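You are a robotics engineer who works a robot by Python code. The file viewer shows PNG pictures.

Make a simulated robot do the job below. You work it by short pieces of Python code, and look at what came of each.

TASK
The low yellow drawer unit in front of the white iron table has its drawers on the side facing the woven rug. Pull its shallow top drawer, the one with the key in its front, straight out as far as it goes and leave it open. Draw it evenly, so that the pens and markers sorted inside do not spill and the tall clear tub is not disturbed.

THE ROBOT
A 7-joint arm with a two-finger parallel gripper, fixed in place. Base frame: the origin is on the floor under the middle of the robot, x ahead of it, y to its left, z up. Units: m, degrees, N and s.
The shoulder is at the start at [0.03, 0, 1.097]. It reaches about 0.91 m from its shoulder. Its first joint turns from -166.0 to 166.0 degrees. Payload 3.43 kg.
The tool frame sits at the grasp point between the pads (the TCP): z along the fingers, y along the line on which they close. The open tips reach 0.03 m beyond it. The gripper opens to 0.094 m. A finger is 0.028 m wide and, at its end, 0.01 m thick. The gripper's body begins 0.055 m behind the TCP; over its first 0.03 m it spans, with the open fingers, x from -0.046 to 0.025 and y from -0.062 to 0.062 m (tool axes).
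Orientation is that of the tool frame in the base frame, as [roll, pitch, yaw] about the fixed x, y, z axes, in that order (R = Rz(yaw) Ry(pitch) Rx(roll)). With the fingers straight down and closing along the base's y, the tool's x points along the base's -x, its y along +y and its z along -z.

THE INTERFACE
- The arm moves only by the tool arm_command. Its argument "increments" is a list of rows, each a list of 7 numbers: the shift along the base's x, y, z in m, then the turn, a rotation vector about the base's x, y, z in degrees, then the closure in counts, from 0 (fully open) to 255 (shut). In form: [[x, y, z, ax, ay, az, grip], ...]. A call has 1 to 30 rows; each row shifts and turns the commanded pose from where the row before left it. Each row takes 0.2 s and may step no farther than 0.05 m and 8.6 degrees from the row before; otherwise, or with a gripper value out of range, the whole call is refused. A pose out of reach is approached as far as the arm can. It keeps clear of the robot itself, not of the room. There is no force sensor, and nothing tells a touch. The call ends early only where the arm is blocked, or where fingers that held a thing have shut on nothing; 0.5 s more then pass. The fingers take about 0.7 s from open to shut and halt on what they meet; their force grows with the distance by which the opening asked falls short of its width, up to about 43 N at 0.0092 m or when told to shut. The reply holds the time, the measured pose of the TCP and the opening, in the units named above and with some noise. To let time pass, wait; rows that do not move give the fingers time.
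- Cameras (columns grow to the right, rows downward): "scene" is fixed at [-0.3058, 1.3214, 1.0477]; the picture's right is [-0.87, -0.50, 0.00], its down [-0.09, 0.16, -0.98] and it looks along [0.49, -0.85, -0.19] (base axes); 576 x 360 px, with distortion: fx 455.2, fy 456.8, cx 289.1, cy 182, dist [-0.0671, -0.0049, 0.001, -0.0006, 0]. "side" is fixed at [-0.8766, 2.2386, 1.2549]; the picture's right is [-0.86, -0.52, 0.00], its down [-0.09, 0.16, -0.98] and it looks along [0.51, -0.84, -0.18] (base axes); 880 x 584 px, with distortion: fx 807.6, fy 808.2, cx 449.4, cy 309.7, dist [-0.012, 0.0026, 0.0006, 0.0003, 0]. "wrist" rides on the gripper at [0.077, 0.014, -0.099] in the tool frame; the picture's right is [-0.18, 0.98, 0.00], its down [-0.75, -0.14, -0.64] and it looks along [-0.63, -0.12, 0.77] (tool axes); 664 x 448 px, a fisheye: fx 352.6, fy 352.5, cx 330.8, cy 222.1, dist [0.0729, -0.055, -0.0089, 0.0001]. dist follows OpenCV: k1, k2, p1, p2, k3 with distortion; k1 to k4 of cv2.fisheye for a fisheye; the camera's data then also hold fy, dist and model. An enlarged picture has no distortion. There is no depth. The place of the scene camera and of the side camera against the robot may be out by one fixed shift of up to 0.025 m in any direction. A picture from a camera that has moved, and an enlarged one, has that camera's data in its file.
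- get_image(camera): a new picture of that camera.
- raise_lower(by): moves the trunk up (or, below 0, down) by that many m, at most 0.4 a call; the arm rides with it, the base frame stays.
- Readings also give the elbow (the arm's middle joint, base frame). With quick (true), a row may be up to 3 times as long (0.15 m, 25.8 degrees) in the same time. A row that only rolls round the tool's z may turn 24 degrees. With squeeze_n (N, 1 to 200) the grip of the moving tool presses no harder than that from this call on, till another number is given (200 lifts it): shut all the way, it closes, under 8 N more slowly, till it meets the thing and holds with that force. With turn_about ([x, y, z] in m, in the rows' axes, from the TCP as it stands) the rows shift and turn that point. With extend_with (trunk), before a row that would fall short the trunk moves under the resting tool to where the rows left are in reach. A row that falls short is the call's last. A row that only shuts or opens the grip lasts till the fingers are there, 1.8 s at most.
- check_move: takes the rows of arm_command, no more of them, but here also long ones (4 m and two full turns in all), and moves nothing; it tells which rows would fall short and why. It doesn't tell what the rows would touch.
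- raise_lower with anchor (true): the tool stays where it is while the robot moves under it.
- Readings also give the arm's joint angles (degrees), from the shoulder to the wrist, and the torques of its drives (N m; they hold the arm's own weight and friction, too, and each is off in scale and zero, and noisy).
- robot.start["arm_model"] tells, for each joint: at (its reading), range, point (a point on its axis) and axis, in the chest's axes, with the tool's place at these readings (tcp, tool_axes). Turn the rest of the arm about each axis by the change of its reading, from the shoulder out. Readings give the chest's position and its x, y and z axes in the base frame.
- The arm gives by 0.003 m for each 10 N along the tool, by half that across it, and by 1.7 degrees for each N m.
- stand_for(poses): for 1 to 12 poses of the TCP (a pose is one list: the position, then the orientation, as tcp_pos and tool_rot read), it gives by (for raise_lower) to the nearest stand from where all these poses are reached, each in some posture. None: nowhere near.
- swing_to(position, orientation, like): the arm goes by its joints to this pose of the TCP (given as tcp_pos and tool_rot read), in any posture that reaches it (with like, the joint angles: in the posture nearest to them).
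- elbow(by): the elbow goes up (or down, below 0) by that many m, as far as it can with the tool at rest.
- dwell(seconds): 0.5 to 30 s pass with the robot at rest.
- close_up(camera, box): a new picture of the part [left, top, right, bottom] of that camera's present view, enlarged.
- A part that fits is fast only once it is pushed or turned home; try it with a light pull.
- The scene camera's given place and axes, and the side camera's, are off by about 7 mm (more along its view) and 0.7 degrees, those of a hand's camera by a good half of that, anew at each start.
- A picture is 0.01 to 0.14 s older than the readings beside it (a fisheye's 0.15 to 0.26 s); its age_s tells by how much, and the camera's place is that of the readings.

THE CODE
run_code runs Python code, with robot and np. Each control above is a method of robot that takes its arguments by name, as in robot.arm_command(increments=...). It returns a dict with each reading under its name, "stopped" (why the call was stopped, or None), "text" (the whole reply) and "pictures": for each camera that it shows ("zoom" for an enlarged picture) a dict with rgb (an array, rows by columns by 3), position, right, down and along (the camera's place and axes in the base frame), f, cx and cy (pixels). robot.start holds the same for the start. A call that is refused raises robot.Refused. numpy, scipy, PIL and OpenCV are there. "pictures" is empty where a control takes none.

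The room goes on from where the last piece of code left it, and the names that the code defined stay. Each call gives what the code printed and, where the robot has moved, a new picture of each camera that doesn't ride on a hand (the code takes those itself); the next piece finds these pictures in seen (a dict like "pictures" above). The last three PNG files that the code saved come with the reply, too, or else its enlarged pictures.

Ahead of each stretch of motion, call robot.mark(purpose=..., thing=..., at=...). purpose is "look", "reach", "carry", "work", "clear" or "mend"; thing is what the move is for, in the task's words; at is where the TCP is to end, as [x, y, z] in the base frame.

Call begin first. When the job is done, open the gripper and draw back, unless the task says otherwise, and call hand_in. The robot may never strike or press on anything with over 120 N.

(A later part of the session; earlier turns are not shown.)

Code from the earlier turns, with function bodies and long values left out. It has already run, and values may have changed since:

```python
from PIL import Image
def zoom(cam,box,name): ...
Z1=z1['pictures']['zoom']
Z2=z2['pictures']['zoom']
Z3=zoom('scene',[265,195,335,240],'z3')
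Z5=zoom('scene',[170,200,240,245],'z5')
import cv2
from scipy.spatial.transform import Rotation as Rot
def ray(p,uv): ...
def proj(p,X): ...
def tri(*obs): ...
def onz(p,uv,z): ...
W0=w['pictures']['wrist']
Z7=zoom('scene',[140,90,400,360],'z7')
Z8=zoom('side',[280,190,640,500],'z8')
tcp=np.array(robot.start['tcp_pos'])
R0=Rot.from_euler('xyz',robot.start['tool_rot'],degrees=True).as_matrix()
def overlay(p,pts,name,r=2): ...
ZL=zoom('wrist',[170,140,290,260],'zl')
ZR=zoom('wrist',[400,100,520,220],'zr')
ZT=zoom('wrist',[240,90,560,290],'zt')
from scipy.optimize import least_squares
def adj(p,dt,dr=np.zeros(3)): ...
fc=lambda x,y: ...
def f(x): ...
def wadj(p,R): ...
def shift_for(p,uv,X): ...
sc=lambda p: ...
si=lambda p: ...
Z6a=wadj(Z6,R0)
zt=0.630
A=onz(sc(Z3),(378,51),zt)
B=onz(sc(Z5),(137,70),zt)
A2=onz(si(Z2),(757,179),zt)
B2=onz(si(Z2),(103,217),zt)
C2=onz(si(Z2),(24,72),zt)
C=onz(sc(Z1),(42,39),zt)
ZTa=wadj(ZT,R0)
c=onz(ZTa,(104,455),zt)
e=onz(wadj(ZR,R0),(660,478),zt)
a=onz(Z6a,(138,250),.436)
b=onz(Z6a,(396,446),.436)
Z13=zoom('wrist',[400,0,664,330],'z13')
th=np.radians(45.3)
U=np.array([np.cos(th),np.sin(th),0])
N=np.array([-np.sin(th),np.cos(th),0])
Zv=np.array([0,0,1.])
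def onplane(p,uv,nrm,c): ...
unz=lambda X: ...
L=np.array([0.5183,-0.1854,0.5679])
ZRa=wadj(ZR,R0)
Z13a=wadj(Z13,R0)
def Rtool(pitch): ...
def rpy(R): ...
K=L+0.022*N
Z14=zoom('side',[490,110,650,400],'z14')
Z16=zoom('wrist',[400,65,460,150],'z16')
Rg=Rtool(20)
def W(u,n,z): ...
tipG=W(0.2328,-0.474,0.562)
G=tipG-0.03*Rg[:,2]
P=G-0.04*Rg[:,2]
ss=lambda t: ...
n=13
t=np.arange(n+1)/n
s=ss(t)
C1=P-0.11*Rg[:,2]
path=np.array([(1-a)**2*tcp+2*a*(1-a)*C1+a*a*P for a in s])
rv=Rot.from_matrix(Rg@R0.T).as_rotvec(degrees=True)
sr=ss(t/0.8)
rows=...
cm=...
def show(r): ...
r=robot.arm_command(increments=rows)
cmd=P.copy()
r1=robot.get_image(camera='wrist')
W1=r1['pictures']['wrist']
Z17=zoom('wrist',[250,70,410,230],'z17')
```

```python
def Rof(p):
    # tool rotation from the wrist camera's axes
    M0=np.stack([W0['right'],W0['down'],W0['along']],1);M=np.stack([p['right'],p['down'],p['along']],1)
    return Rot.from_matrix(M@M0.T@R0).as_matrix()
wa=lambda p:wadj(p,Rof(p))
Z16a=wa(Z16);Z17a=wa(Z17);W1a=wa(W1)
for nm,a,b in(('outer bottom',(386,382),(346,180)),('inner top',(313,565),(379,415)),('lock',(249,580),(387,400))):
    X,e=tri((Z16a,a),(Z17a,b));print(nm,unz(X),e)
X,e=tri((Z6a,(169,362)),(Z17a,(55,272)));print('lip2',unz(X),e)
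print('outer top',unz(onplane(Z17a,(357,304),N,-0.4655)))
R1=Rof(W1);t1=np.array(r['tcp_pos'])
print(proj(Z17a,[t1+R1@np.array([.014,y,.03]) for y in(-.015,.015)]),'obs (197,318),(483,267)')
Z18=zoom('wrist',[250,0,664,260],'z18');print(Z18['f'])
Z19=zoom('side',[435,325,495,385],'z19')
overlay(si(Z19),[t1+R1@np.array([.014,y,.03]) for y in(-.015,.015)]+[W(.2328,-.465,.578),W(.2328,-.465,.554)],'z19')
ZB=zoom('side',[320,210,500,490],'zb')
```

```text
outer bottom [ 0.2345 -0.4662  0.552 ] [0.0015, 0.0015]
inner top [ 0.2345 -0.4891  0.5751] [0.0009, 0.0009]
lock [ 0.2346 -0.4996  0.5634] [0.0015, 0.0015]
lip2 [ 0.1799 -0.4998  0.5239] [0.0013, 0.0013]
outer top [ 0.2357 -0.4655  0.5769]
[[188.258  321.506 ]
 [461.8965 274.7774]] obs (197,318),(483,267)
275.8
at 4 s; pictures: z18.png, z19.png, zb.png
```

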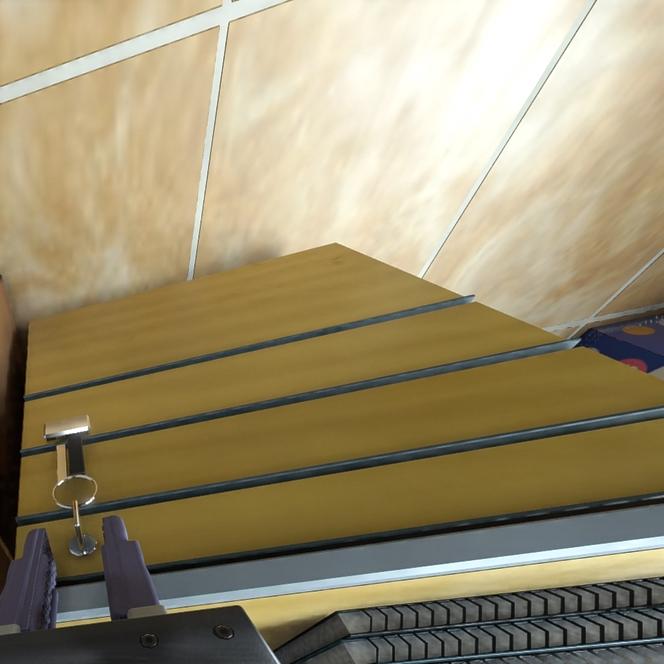

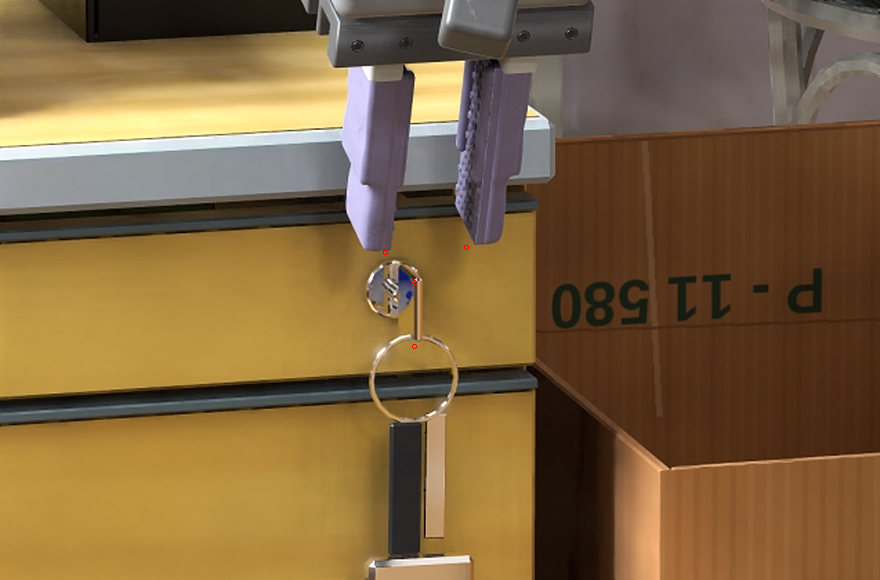

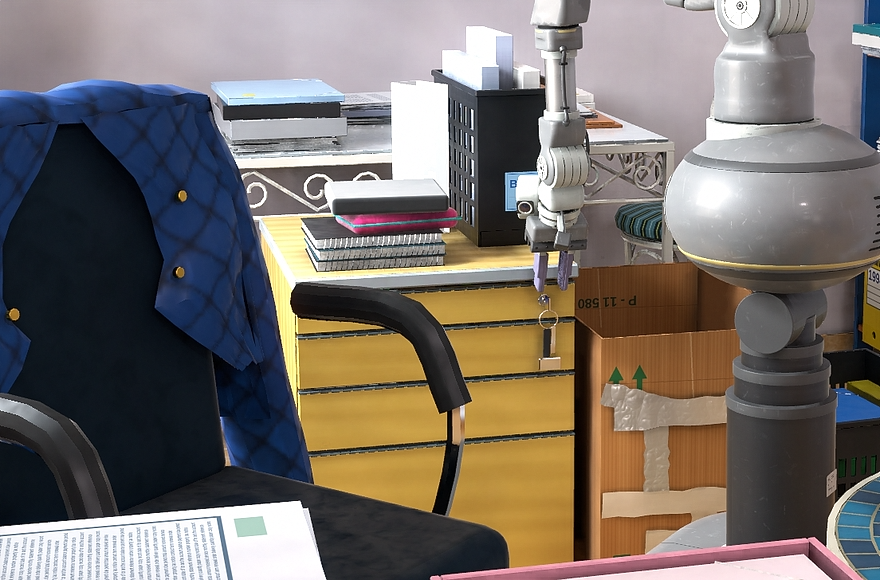

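```python
from scipy.ndimage import map_coordinates,gaussian_filter
def edge(p,a,b,wd=4,n=60,sign=0):
    g=gaussian_filter(p['rgb'][...,0].astype(float)-0.5*p['rgb'][...,2],0.7)
    a=np.array(a,float);b=np.array(b,float);d=(b-a)/np.linalg.norm(b-a);m=np.array([-d[1],d[0]]);out=[]
    k=np.arange(-wd,wd,0.1)
    for t_ in np.linspace(0,1,n):
        c=a+(b-a)*t_;q=c+k[:,None]*m;v=np.gradient(map_coordinates(g,[q[:,1],q[:,0]],order=3))
        i=np.argmax(np.abs(v) if sign==0 else sign*v);out.append(q[i])
    D=np.array([ray(p,o)[1] for o in out]);keep=np.ones(len(D),bool)
    for _ in range(4):
        nr=np.linalg.svd(D[keep])[2][-1];e=D@nr;keep=np.abs(e)<2.5*e[keep].std()+1e-6
    return nr,e[keep].std()*p['f']
Z18a=wa(Z18);ns=[]
for a,b,sg in(((40,393),(460,297),-1),((110,436),(550,343),-1),((120,501),(655,409),-1),((130,509),(655,419),1)):
    nr,e=edge(Z18a,a,b,sign=sg);d=np.cross(nr,Zv);d*=np.sign(d[0]);ns.append(nr);print(np.degrees(np.arctan2(d[1],d[0])),e)
d=np.linalg.svd(np.array(ns))[2][-1];d*=np.sign(d[0]);print('vp',d,np.degrees(np.arctan2(d[1],d[0])))
for a,b,sg in(((180,366),(355,491),-1),((150,258),(385,437),-1)):
    nr,e=edge(Z6a,a,b,sign=sg);d=np.cross(nr,Zv);d*=np.sign(d[0]);print('z6',np.degrees(np.arctan2(d[1],d[0])),e)
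nr,e=edge(ZTa,(280,255),(110,448));d=np.cross(nr,Zv);d*=np.sign(d[1]);print('side edge',np.degrees(np.arctan2(d[1],d[0])),e)
for nm,a,b in(('lip4 left',(474,298),(307,453)),('lip3 left',(580,343),(301,393)),('lip4 right',(24,398),(574,432)),('lip3 right',(21,452),(574,371))):
    X,e=tri((Z18a,a),(si(ZB),b));print(nm,unz(X),e)
```

```text
45.17748478478289 0.047240711575847104
45.21192909134653 0.03930884304406331
45.15151779561899 0.030387077421666048
45.12092832561565 0.04189096023352627
vp [0.7041 0.7101 0.0018] 45.24067300698507
z6 44.94256957591963 0.343766356766567
z6 45.26738432796058 0.07803831810523706
side edge 135.1840440197398 0.05339509907062574
lip4 left [ 0.647  -0.4963  0.331 ] [0.0029, 0.0029]
lip3 left [ 0.6535 -0.4995  0.4353] [0.0024, 0.0024]
lip4 right [ 0.1802 -0.4975  0.3273] [0.0025, 0.0025]
lip3 right [ 0.1813 -0.4953  0.4387] [0.0024, 0.0024]
at 4 s; pictures: none, as the robot has not moved
```

```python
th2=np.radians(45.2);Np=np.array([-np.sin(th2),np.cos(th2),0])
G2=G+W(0.0005,-0.001,0.0)
s=ss(np.arange(6)/5)
rows=[[float(v) for v in (G2-cmd)*(s[i+1]-s[i])]+[0,0,0,174] for i in range(5)]+[[0,0,0,0,0,0,255]]
robot.mark(purpose='reach',thing='the key in the top drawer front',at=[float(v) for v in G2])
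r=robot.arm_command(increments=rows,squeeze_n=22);show(r);cmd=G2.copy();rg=r
print(r['text'])
Wg=robot.get_image(camera='wrist')['pictures']['wrist'];Image.fromarray(Wg['rgb']).save('wg.png')
KB=[280,80,400,200]
Kg=zoom('wrist',KB,'kg')
Sg=zoom('side',[435,325,495,385],'sg')
```

```text
t 6.8 stopped None unz [ 0.234  -0.464   0.5906] rot [180.0, 19.8, 135.1] gap 0.0029 
 q [12.3, 80.0, -3.6, 97.7, 24.0, -16.9, 8.6] 
 tau [-3.77, -30.29, -1.12, -4.15, 0.04, -0.62, -0.14] [0.0194, 0.0006, 1.0972]
clock: 6.8
tcp_pos: [0.4944, -0.1601, 0.5906]
tool_rot: [180.0, 19.8, 135.1]
finger_gap: 0.0029
joint angles: [12.3, 80.0, -3.6, 97.7, 24.0, -16.9, 8.6]
joint torques: [-3.77, -30.29, -1.12, -4.15, 0.04, -0.62, -0.14]
elbow: [0.3865, -0.0798, 1.1201]
joints allow a turn about the tool's z of: [260.0, -320.0]
trunk travel left (down, up): [-0.106, 0.484]
chest position: [0.0194, 0.0006, 1.0972]
chest axes: [[0.9999, -0.0001, -0.0172], [0.0001, 1.0, 0.0002], [0.0172, -0.0002, 0.9999]]
at 7 s; pictures: scene, side, wg.png, kg.png, sg.png
```

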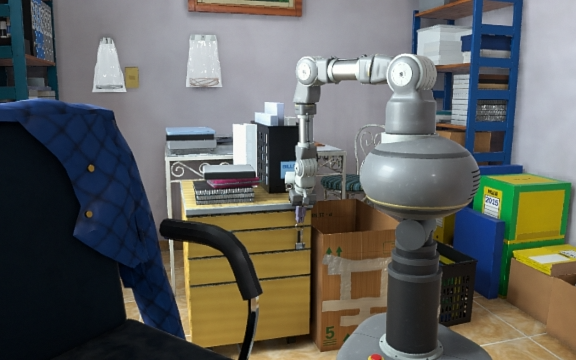

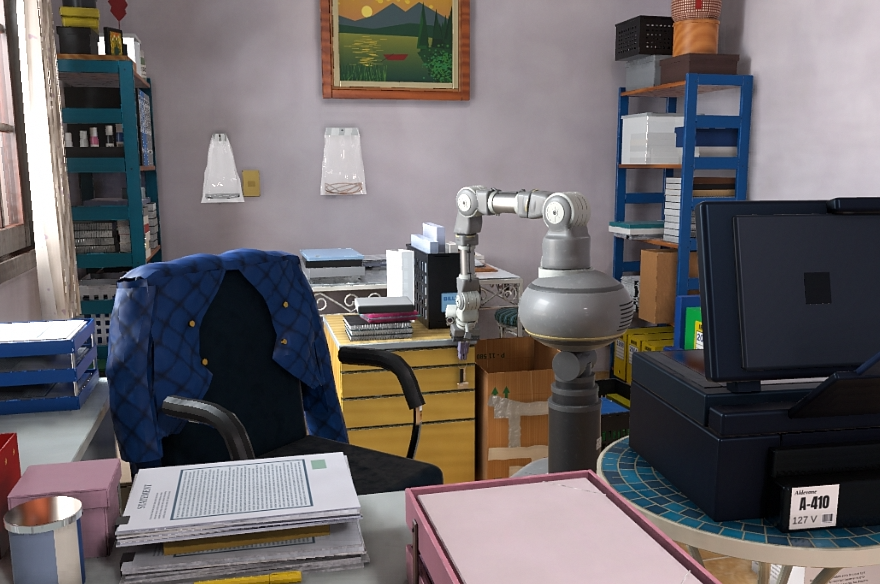

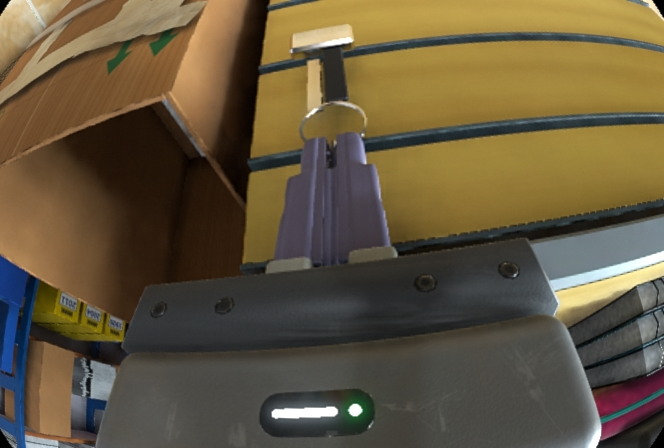

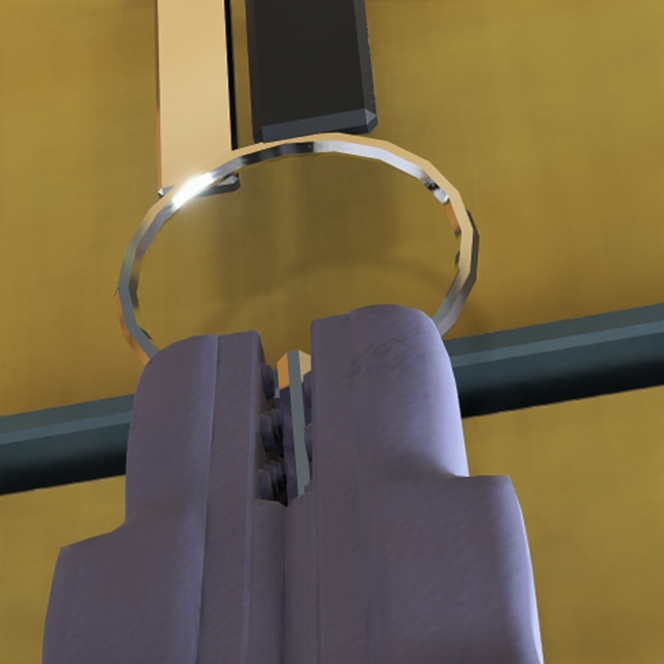

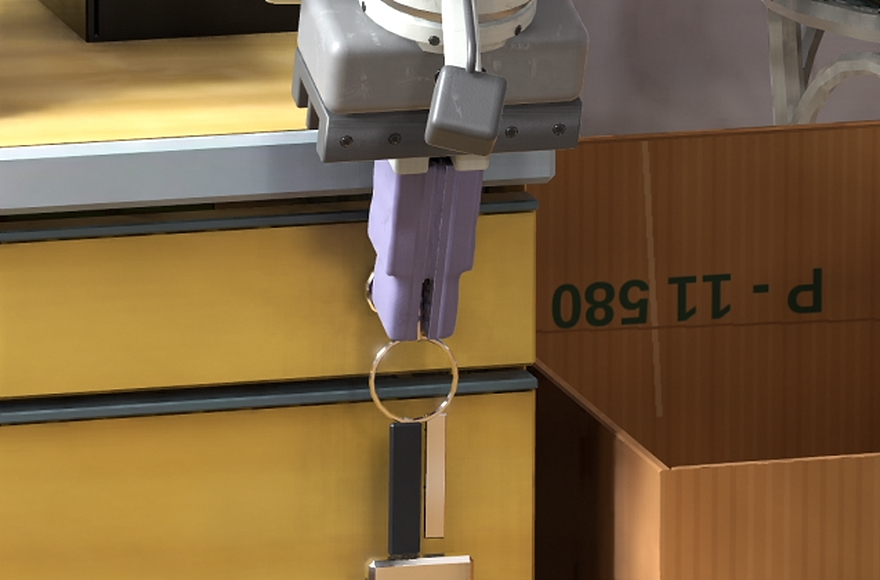

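```python
pulled=0.0;log=[(0.0,rg)]
def pull(steps):
    global pulled,cmd,r
    rows=[[float(v) for v in Np*d]+[0,0,0,255] for d in steps]
    r=robot.arm_command(increments=rows);pulled+=sum(steps);cmd=cmd+Np*sum(steps);log.append((pulled,r))
    print('pulled',round(pulled,4),'lag',unz(cmd-np.array(r['tcp_pos'])));show(r)
robot.mark(purpose='work',thing='the shallow top drawer',at=[float(v) for v in G2+0.40*Np])
pull([.002,.004,.005,.004])
Wk=robot.get_image(camera='wrist')['pictures']['wrist'];Image.fromarray(Wk['rgb']).save('wk.png')
K1=zoom('wrist',KB,'k1')
S1=zoom('side',[435,325,495,385],'s1')
```

```text
pulled 0.015 lag [ 0.0003  0.0017 -0.0008]
t 8.1 stopped None unz [ 0.233  -0.4514  0.591 ] rot [-179.9, 20.0, 135.2] gap 0.003 
 q [11.7, 79.8, -2.9, 100.1, 24.0, -19.3, 9.2] 
 tau [-3.34, -26.77, 0.42, -0.84, -0.1, 0.13, -0.01] [0.0195, 0.0006, 1.0973]
at 8 s; pictures: scene, side, wk.png, k1.png, s1.png
```

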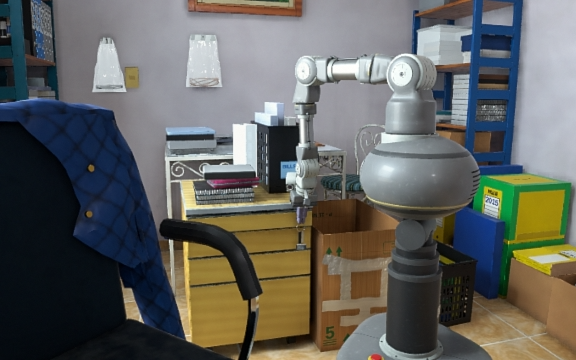

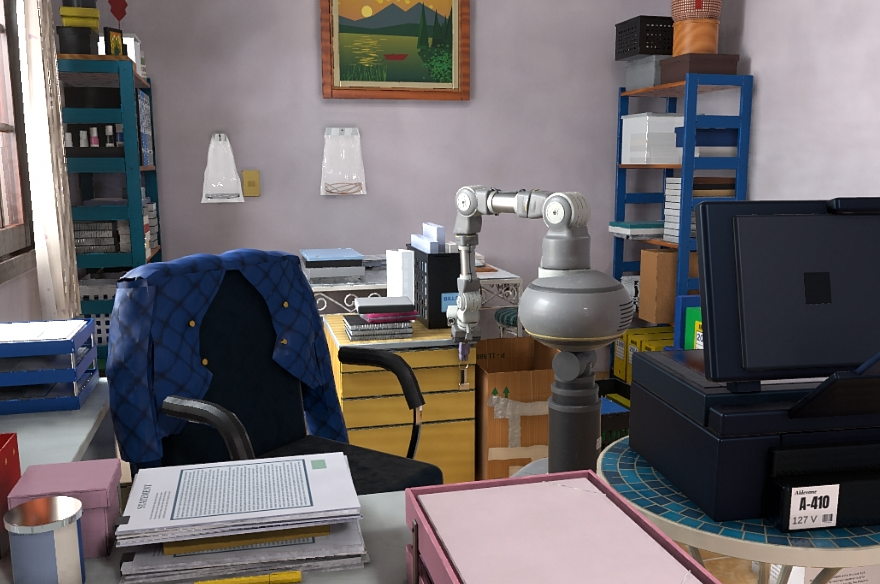

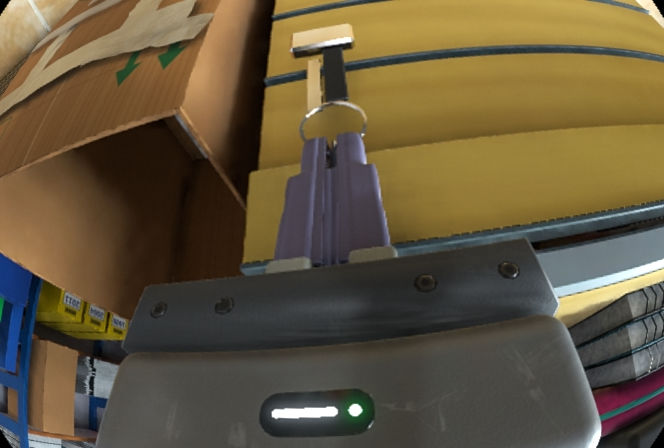

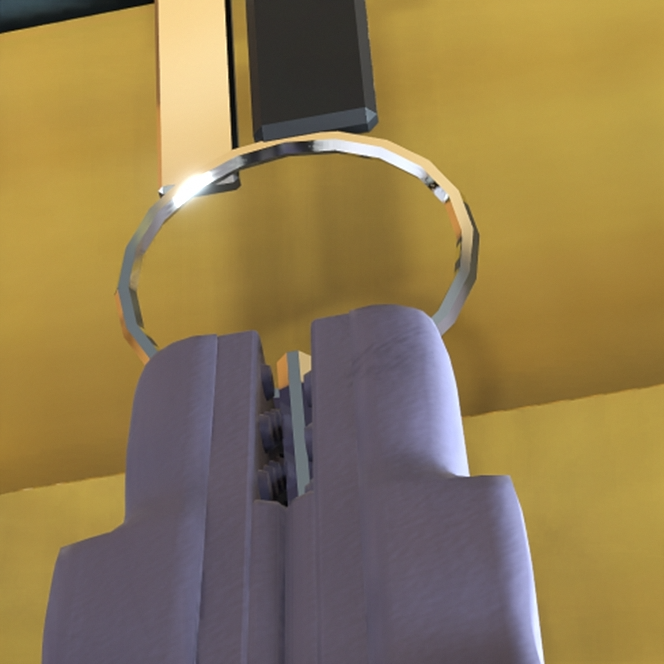

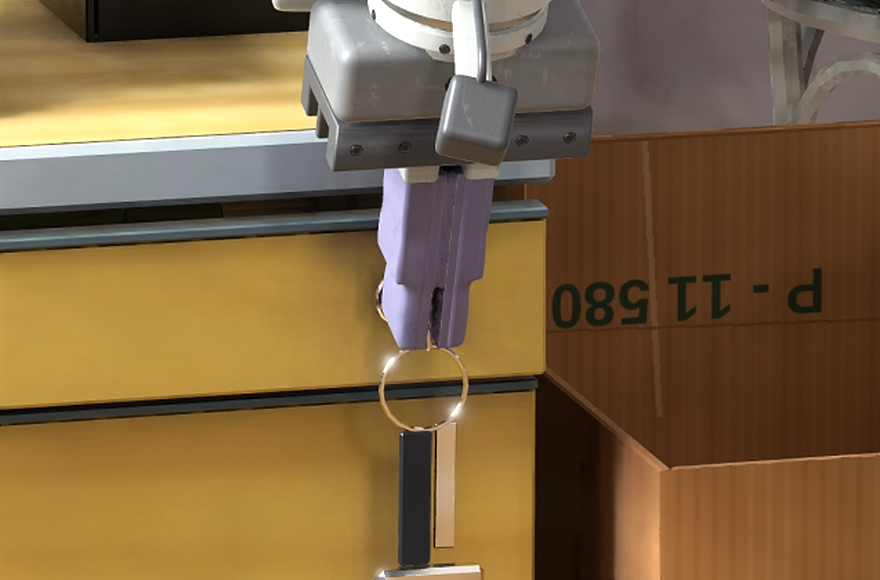

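```python
steps=[.003,.006,.0085]+[.01]*19+[.0085,.006,.003]
cm=robot.check_move(increments=[[float(v) for v in Np*0.02]+[0,0,0,255]]*27)['text'];print(cm,sum(steps))
assert 'every row is in reach' in cm
pull(steps)
Wk=robot.get_image(camera='wrist')['pictures']['wrist'];Image.fromarray(Wk['rgb']).save('wk.png')
K1=zoom('wrist',KB,'k1')
S1=zoom('side',[330,280,540,420],'s1')
```

```text
every row is in reach 0.225
pulled 0.24 lag [-0.0011  0.0008  0.0008]
t 13.4 stopped None unz [ 0.2349 -0.2255  0.5894] rot [179.5, 20.6, 134.9] gap 0.003 
 q [-0.9, 84.9, 9.4, 125.0, 31.0, -50.8, 21.3] 
 tau [-1.56, -17.52, 0.25, 7.34, 0.7, 0.84, -0.16] [0.0173, -0.0002, 1.0966]
at 13 s; pictures: scene, side, wk.png, k1.png, s1.png
```

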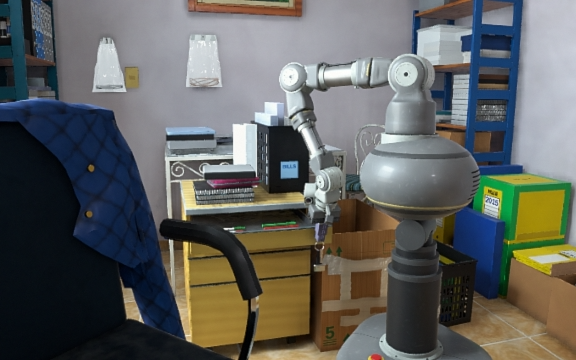

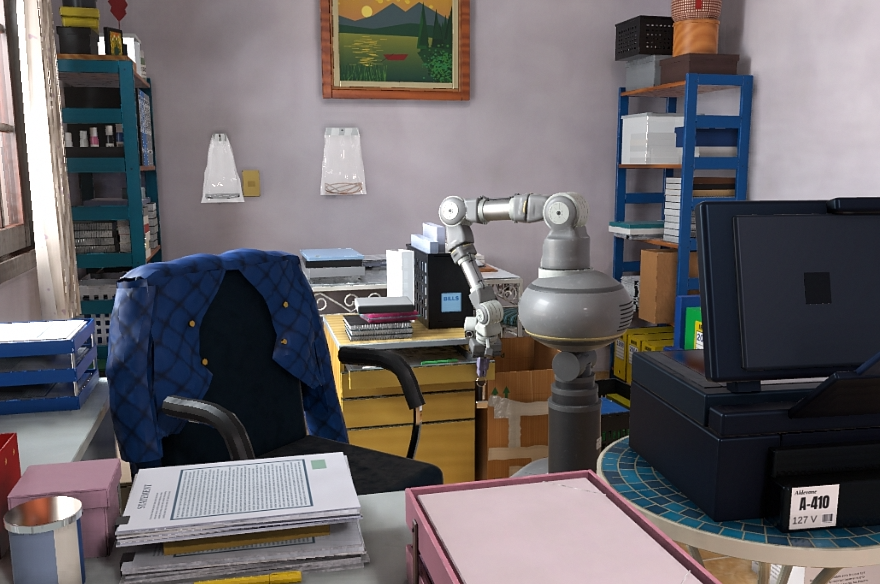

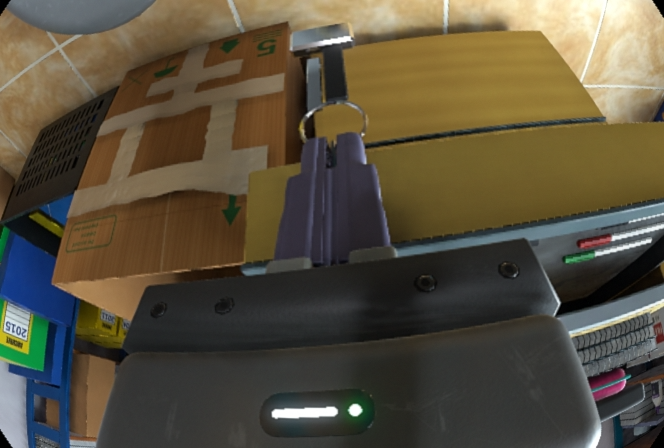

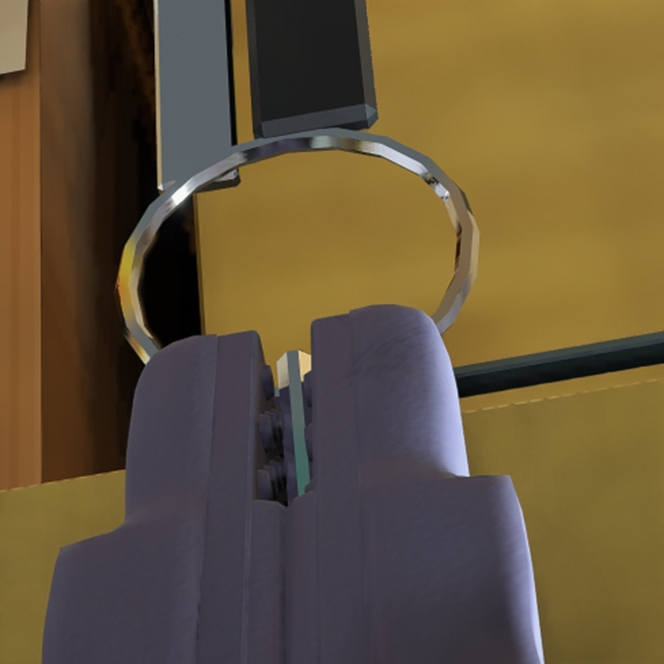

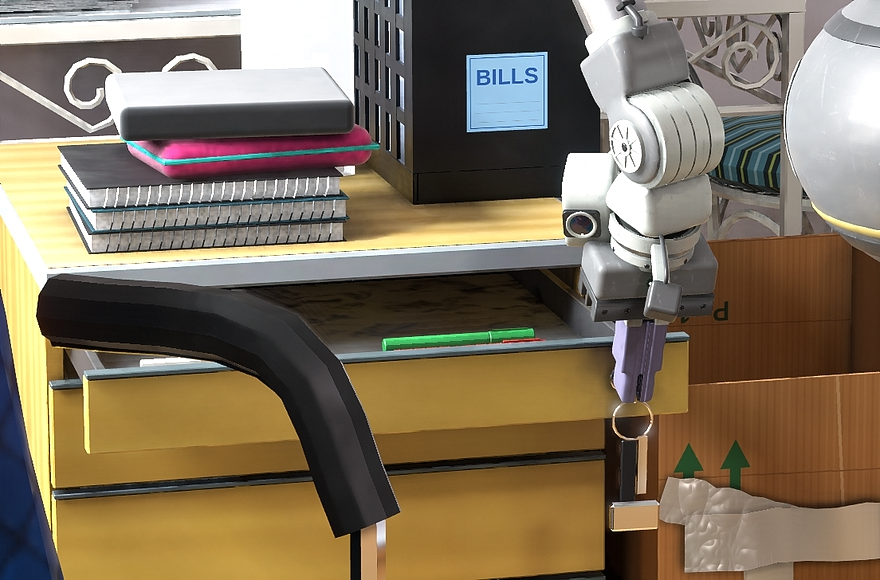

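```python
def bright(z,name,g=0.5):
    Image.fromarray((255*(z['rgb']/255.)**g).astype(np.uint8)).save(name+'.png')
a=zoom('scene',[180,195,340,265],'a');bright(a,'a',.6)
b=zoom('wrist',[520,190,664,350],'b');bright(b,'b',.6)
c=zoom('side',[410,330,490,383],'c');bright(c,'c',.5)
# belly circle from tangents
T=[ray(si(Z14),(337,398)),ray(si(Z14),(565,398)),ray(sc(seen['scene']),(359.5,175)),ray(sc(seen['scene']),(480,175))]
def f(x):return [abs(np.cross(d[:2]/np.linalg.norm(d[:2]),x[:2]-o[:2]))-x[2] for o,d in T]+[x[1]*0.3]
s_=least_squares(f,[0,0,.17]);print(s_.x,s_.fun,[ (o+d*np.linalg.norm(o[:2]))[2] for o,d in T])
am=robot.start['arm_model']
def fk(r_):
    q=np.array(r_['joint angles']);R=np.eye(3);p=np.zeros(3);pts=[];ax=[]
    for i in range(7):
        a_=np.array(am['axis'][i]);c_=np.array(am['point'][i]);pts.append(R@c_+p);ax.append(R@a_)
        Ri=Rot.from_rotvec(a_*np.radians(q[i]-am['at'][i])).as_matrix();p=p+R@(c_-Ri@c_);R=R@Ri
    Cx=np.array(r_['chest axes']).T;cp=np.array(r_['chest position'])
    return np.array(pts)@Cx.T+cp,np.array(ax)@Cx.T,Cx@(R@np.array(am['tcp'])+p)+cp
for s0,r_ in log:
    pts_,ax_,tp=fk(r_);kp=tp+0.022*Rg[:,2]
    print(s0,tp,'torque per 10N pull',np.array([np.cross(ax_[i],kp-pts_[i])@Np*10 for i in range(7)]))
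```

```text
[ 0.0139 -0.0029  0.1696] [-0.0025  0.0002  0.0025 -0.0001 -0.0009] [np.float64(0.8165357422325304), np.float64(0.8257722526960416), np.float64(0.8075010588559353), np.float64(0.8238633441662966)]
0.0 [ 0.4846 -0.1601  0.5968] torque per 10N pull [-2.0578  4.3838  3.1069  4.6219 -0.0882  2.1034  0.0013]
0.015 [ 0.4744 -0.149   0.5964] torque per 10N pull [-2.0647  4.3588  3.1619  4.6065 -0.1095  2.0976  0.0013]
0.24 [0.3132 0.0082 0.5937] torque per 10N pull [-2.0677  3.6472  3.9058  3.4169 -0.5899  1.9748  0.0026]
at 13 s; pictures: a.png, b.png, c.png
```

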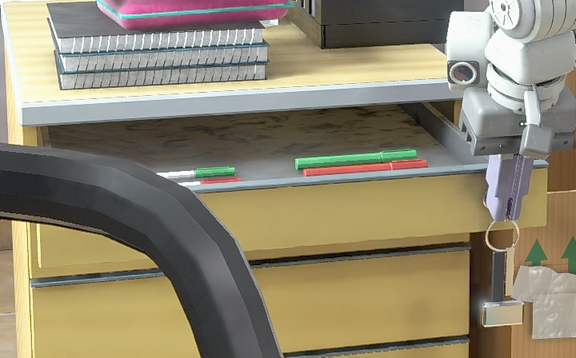

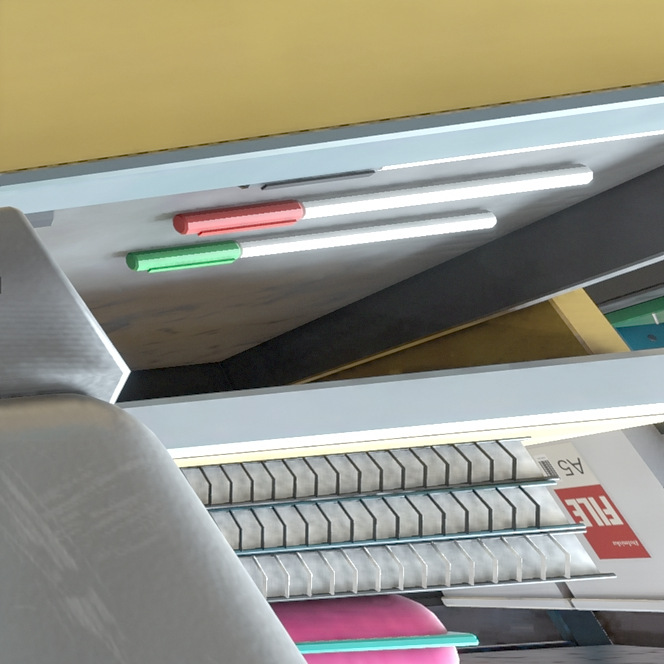

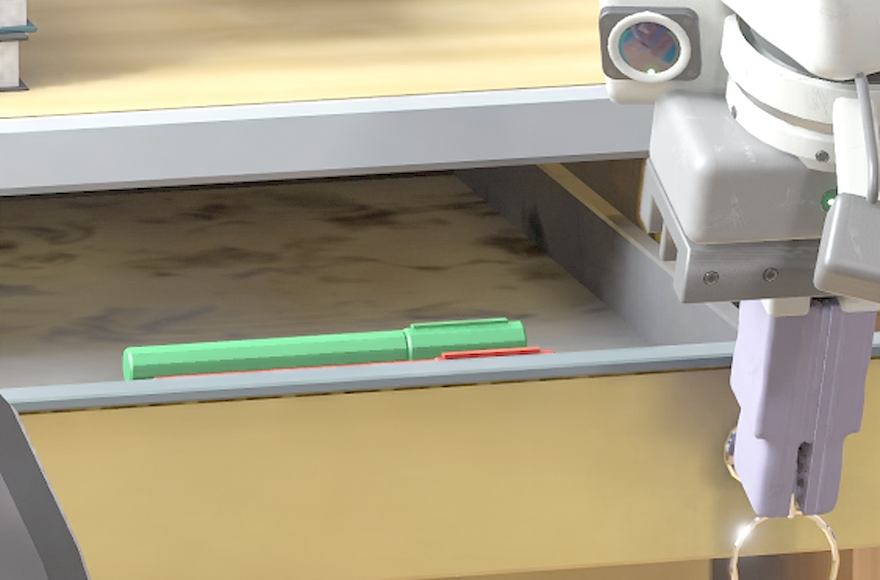

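```python
for uu in (0.615,0.625,0.635):print(unz(onplane(wa(b),(226,359),U,uu)))
print(unz(onplane(si(c),(455,172),U,0.21)),unz(onplane(si(c),(455,172),Zv,0.538)))
print(unz(onplane(sc(a),(397,105),Zv,0.538)))
def keyslip(K):
    # shift of the key fob and of the drawer's corner in the wrist view against the first grip
    out=[]
    g0=cv2.cvtColor(Wg['rgb'],cv2.COLOR_RGB2GRAY)
    k0=cv2.cvtColor(K24['rgb'],cv2.COLOR_RGB2GRAY);k=cv2.cvtColor(K['rgb'],cv2.COLOR_RGB2GRAY)
    tm=k0[100:175,245:400];m=cv2.matchTemplate(k,tm,cv2.TM_CCOEFF_NORMED);_,v,_,l=cv2.minMaxLoc(m)
    return l[0]-245,l[1]-100,round(v,2)
K24=K1
X=W(.234,-.469+.24,.524);print('px per mm slip',proj(wa(K24),[X-0.001*N])-proj(wa(K24),[X]),keyslip(Kg))
```

```text
[ 0.615  -0.6988  0.5474]
[ 0.625  -0.7148  0.5443]
[ 0.635  -0.7308  0.5412]
[ 0.21   -0.7122  0.5516] [ 0.1955 -0.7688  0.538 ]
[ 0.1952 -0.7479  0.538 ]
px per mm slip [[2.0174 8.4238]] (0, 4, 0.69)
at 13 s; pictures: none, as the robot has not moved
```

```python
def atstop():
    global K1
    K1=robot.close_up(camera='wrist',box=KB)['pictures']['zoom'];sl=keyslip(K1)
    lag=(cmd-np.array(r['tcp_pos']))@Np;dt=np.array(log[-1][1]['joint torques'])-np.array(log[-2][1]['joint torques'])
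    print('  slip',sl,'dtau',dt)
    return bool(r['stopped']) or abs(sl[1])>10 or sl[2]<0.45 or lag>0.004 or abs(dt[5])>1.8 or abs(dt[2])>4.5 or r['finger_gap']<0.0015
pull([.003,.006,.008,.009,.009,.008,.007,.004])
while not atstop() and pulled<0.36:
    pull([.004,.006,.006,.004])
Image.fromarray(K1['rgb']).save('k1.png')
Wk=robot.get_image(camera='wrist')['pictures']['wrist'];Image.fromarray(Wk['rgb']).save('wk.png')
S1=zoom('side',[330,270,570,430],'s1')
```

```text
pulled 0.294 lag [-0.0015  0.0001 -0.0004]
t 15.4 stopped None unz [ 0.2354 -0.1709  0.5906] rot [179.7, 20.5, 134.9] gap 0.003 
 q [-6.0, 87.9, 13.4, 127.5, 35.0, -56.7, 24.8] 
 tau [-1.93, -15.26, 1.21, 9.29, 0.93, 0.94, -0.2] [0.0174, -0.0001, 1.0966]
  slip (0, 0, 0.95) dtau [-0.37  2.26  0.96  1.95  0.23  0.1  -0.04]
pulled 0.314 lag [-0.001   0.0011 -0.0013]
t 16.6 stopped None unz [ 0.2348 -0.1518  0.5915] rot [179.6, 20.5, 134.9] gap 0.003 
 q [-8.0, 89.1, 15.0, 128.1, 36.6, -58.7, 26.1] 
 tau [-1.51, -15.23, 1.39, 9.31, 0.99, 1.01, -0.08] [0.0174, 0.0, 1.0966]
  slip (0, 0, 0.94) dtau [0.42 0.03 0.18 0.02 0.06 0.07 0.12]
pulled 0.334 lag [-0.001   0.0016 -0.    ]
t 17.7 stopped None unz [ 0.2349 -0.1323  0.5902] rot [179.4, 20.4, 135.0] gap 0.003 
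 q [-10.1, 90.4, 16.7, 128.5, 38.3, -60.7, 27.4] 
 tau [-1.76, -13.98, 0.61, 10.04, 1.24, 1.33, -0.27] [0.0174, 0.0002, 1.0966]
  slip (0, 0, 0.91) dtau [-0.25  1.25 -0.78  0.73  0.25  0.32 -0.19]
pulled 0.354 lag [-0.0024  0.0007 -0.0002]
t 19.0 stopped None unz [ 0.2363 -0.1114  0.5904] rot [179.4, 20.4, 135.0] gap 0.003 
 q [-11.9, 92.0, 18.9, 128.5, 40.3, -62.9, 28.0] 
 tau [-1.08, -13.92, 1.03, 10.52, 1.27, 1.11, -0.18] [0.019, -0.0001, 1.0985]
  slip (1, 0, 0.78) dtau [ 0.68  0.06  0.42  0.48  0.03 -0.22  0.09]
pulled 0.374 lag [-0.0014  0.0067  0.0009]
t 20.4 stopped None unz [ 0.2354 -0.0974  0.5893] rot [179.4, 21.1, 134.9] gap 0.003 
 q [-13.8, 93.0, 20.3, 128.3, 42.1, -64.4, 28.8] 
 tau [-6.77, -9.12, 8.31, 13.91, -0.08, 3.85, -0.13] [0.02, -0.0006, 1.0987]
  slip (8, 40, 0.79) dtau [-5.69  4.8   7.28  3.39 -1.35  2.74  0.05]
at 20 s; pictures: scene, side, k1.png, wk.png, s1.png
```

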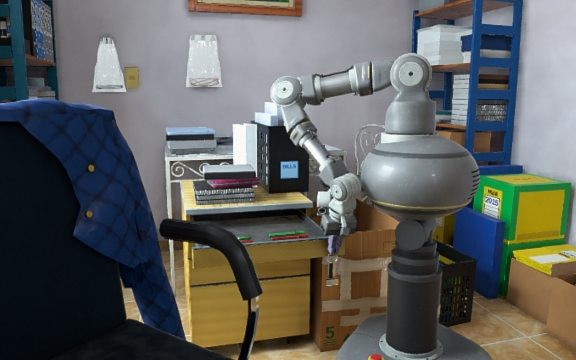

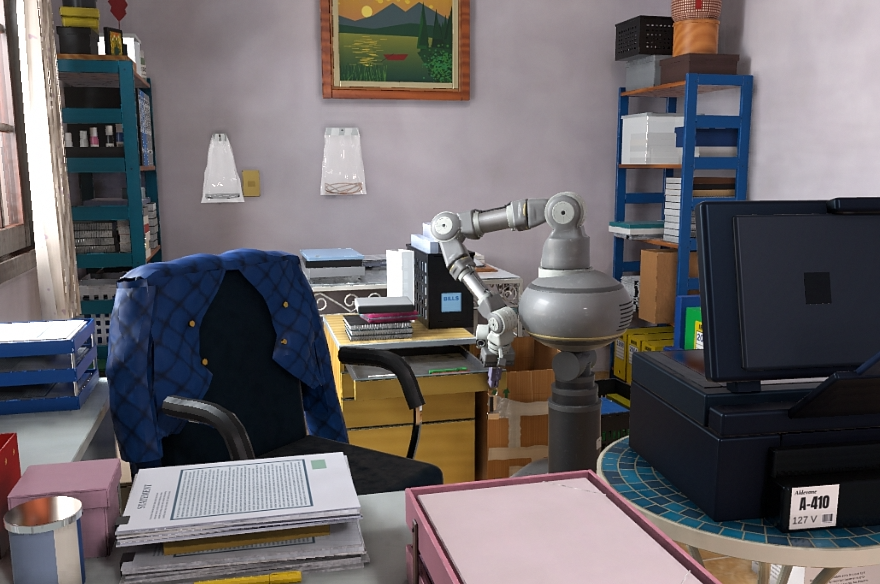

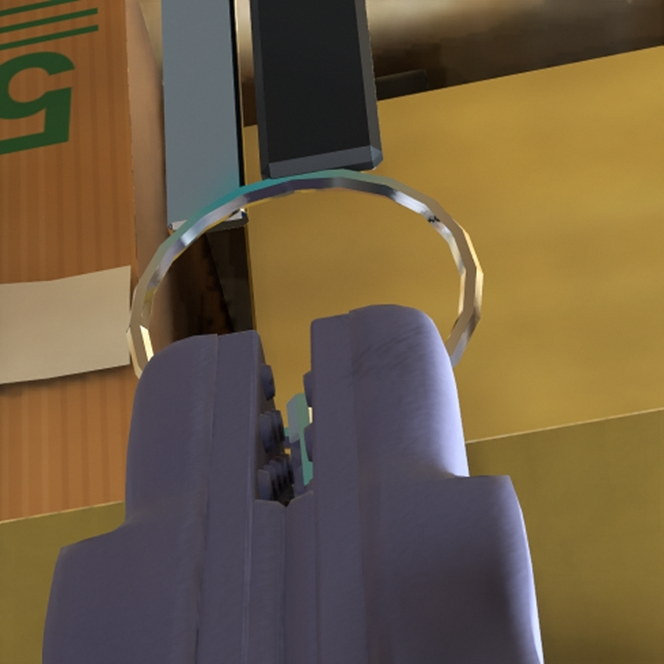

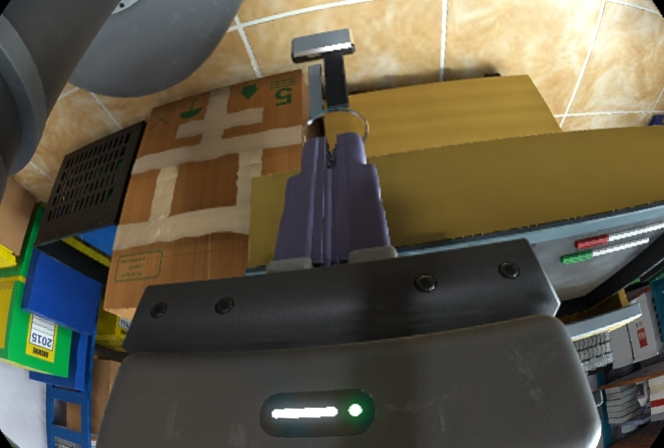

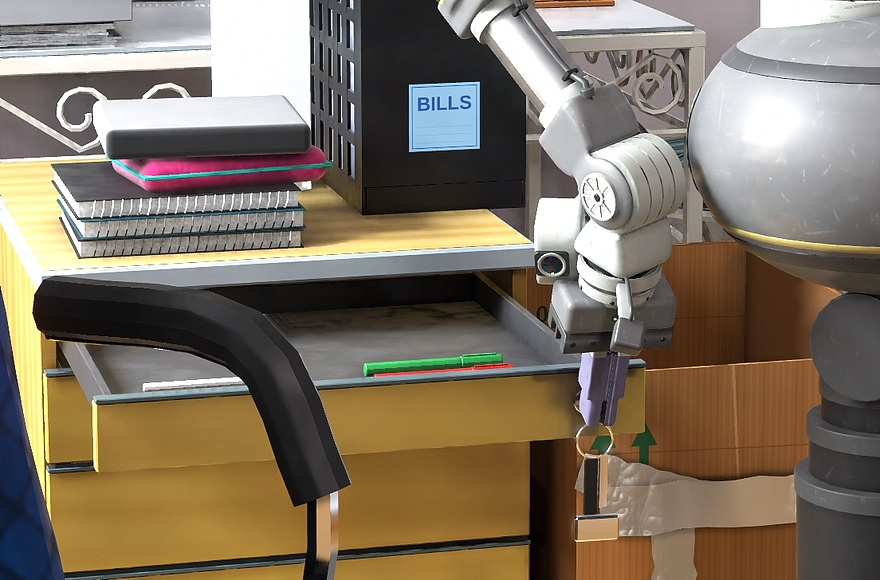

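```python
E=cmd+W(0.08,0.08,0.10);C1=cmd+W(0.003,0.06,0.015)
s=ss(np.arange(9)/8);path=np.array([(1-a_)**2*cmd+2*a_*(1-a_)*C1+a_*a_*E for a_ in s]);print(np.array([unz(p-cmd) for p in path]))
rows=[[0,0,0,0,0,0,130]]+[[float(v) for v in path[i+1]-path[i]]+[0,0,0,[100,60,20,0,0,0,0,0][i]] for i in range(8)]
cm=robot.check_move(increments=rows)['text'];print(cm);assert 'every row is in reach' in cm
robot.mark(purpose='clear',thing='the shallow top drawer',at=[float(v) for v in E])
r=robot.arm_command(increments=rows);show(r);cmd=E
Wk=robot.get_image(camera='wrist')['pictures']['wrist'];Image.fromarray(Wk['rgb']).save('wk.png')
S2=zoom('side',[330,270,570,430],'s2')
Z15b=zoom('side',[360,210,480,340],'z15b')
```

```text
[[0.     0.     0.    ]
 [0.0004 0.0051 0.0014]
 [0.0027 0.0178 0.0064]
 [0.0093 0.034  0.0165]
 [0.0215 0.05   0.0325]
 [0.0387 0.0633 0.0532]
 [0.0577 0.0728 0.0751]
 [0.0735 0.0782 0.0928]
 [0.08   0.08   0.1   ]]
every row is in reach
t 24.0 stopped None unz [ 0.3131 -0.0136  0.6891] rot [-180.0, 19.9, 135.5] gap 0.0939 
 q [-21.6, 79.1, 37.6, 130.1, 67.7, -63.6, 19.1] 
 tau [-2.11, -21.68, 4.51, 2.03, 0.17, -0.36, -0.05] [0.0192, 0.0005, 1.099]
at 24 s; pictures: scene, side, wk.png, s2.png, z15b.png
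```

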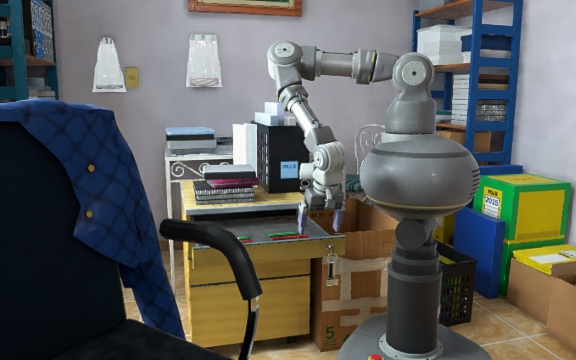

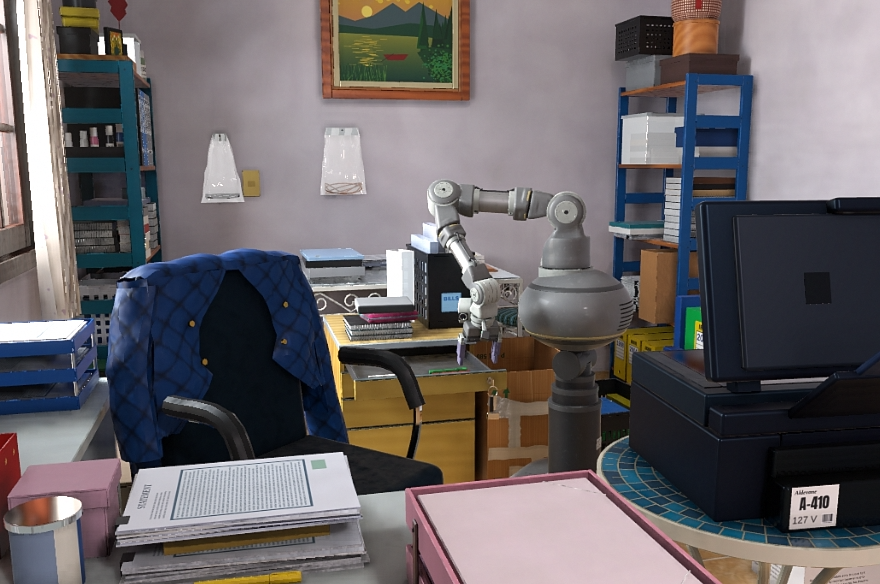

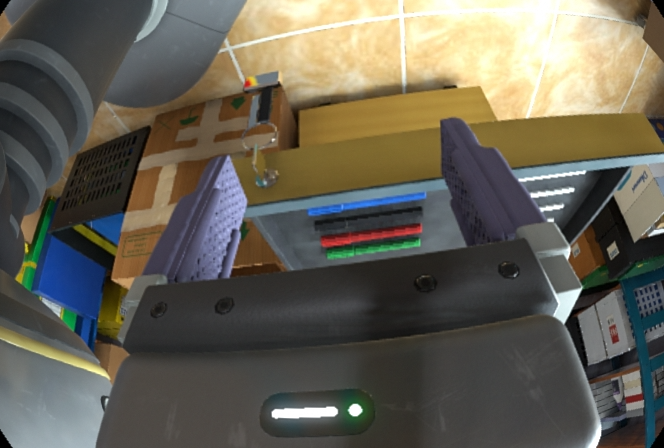

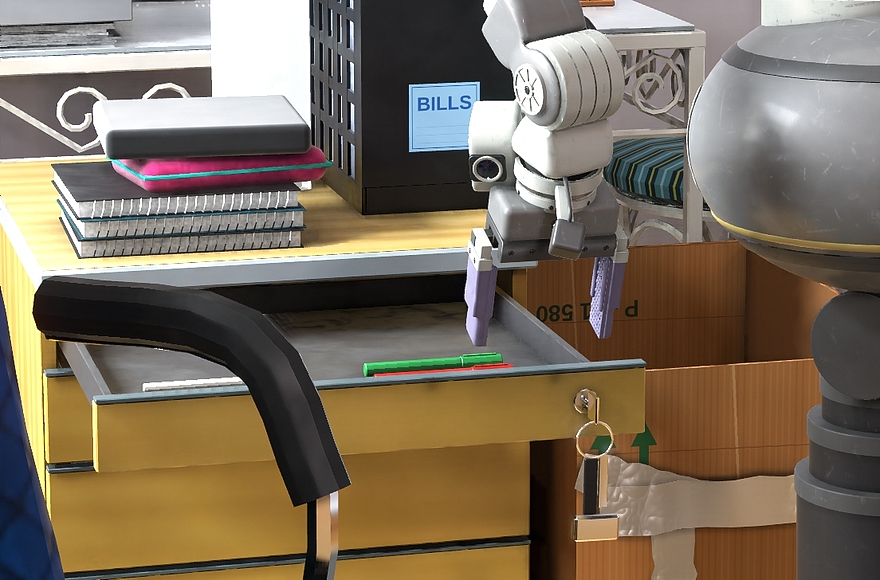

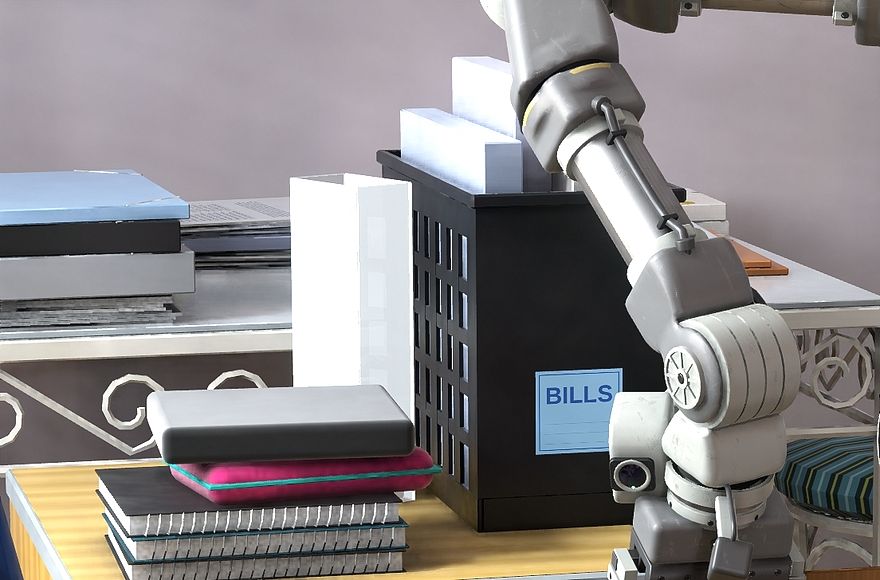

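```python
X,e=tri((wa(Wk),(267,178)),(si(S2),(585,401)));print(unz(X),e,'open by',(X-L)@N)
zz=zoom('wrist',[230,110,664,290],'zz')
```

```text
[ 0.2384 -0.1286  0.5728] [0.0036, 0.0036] open by 0.37021298627270804
at 24 s; pictures: zz.png
```

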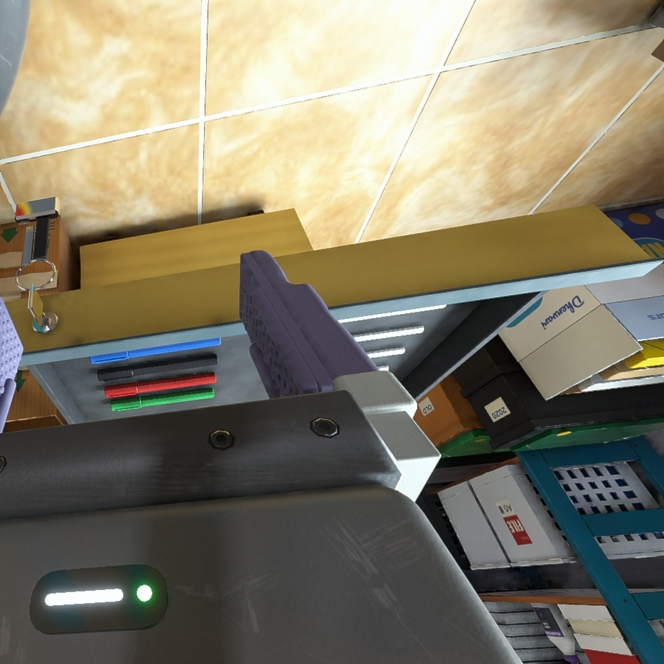

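Request:
hand_in()

```text
Handed in.
```

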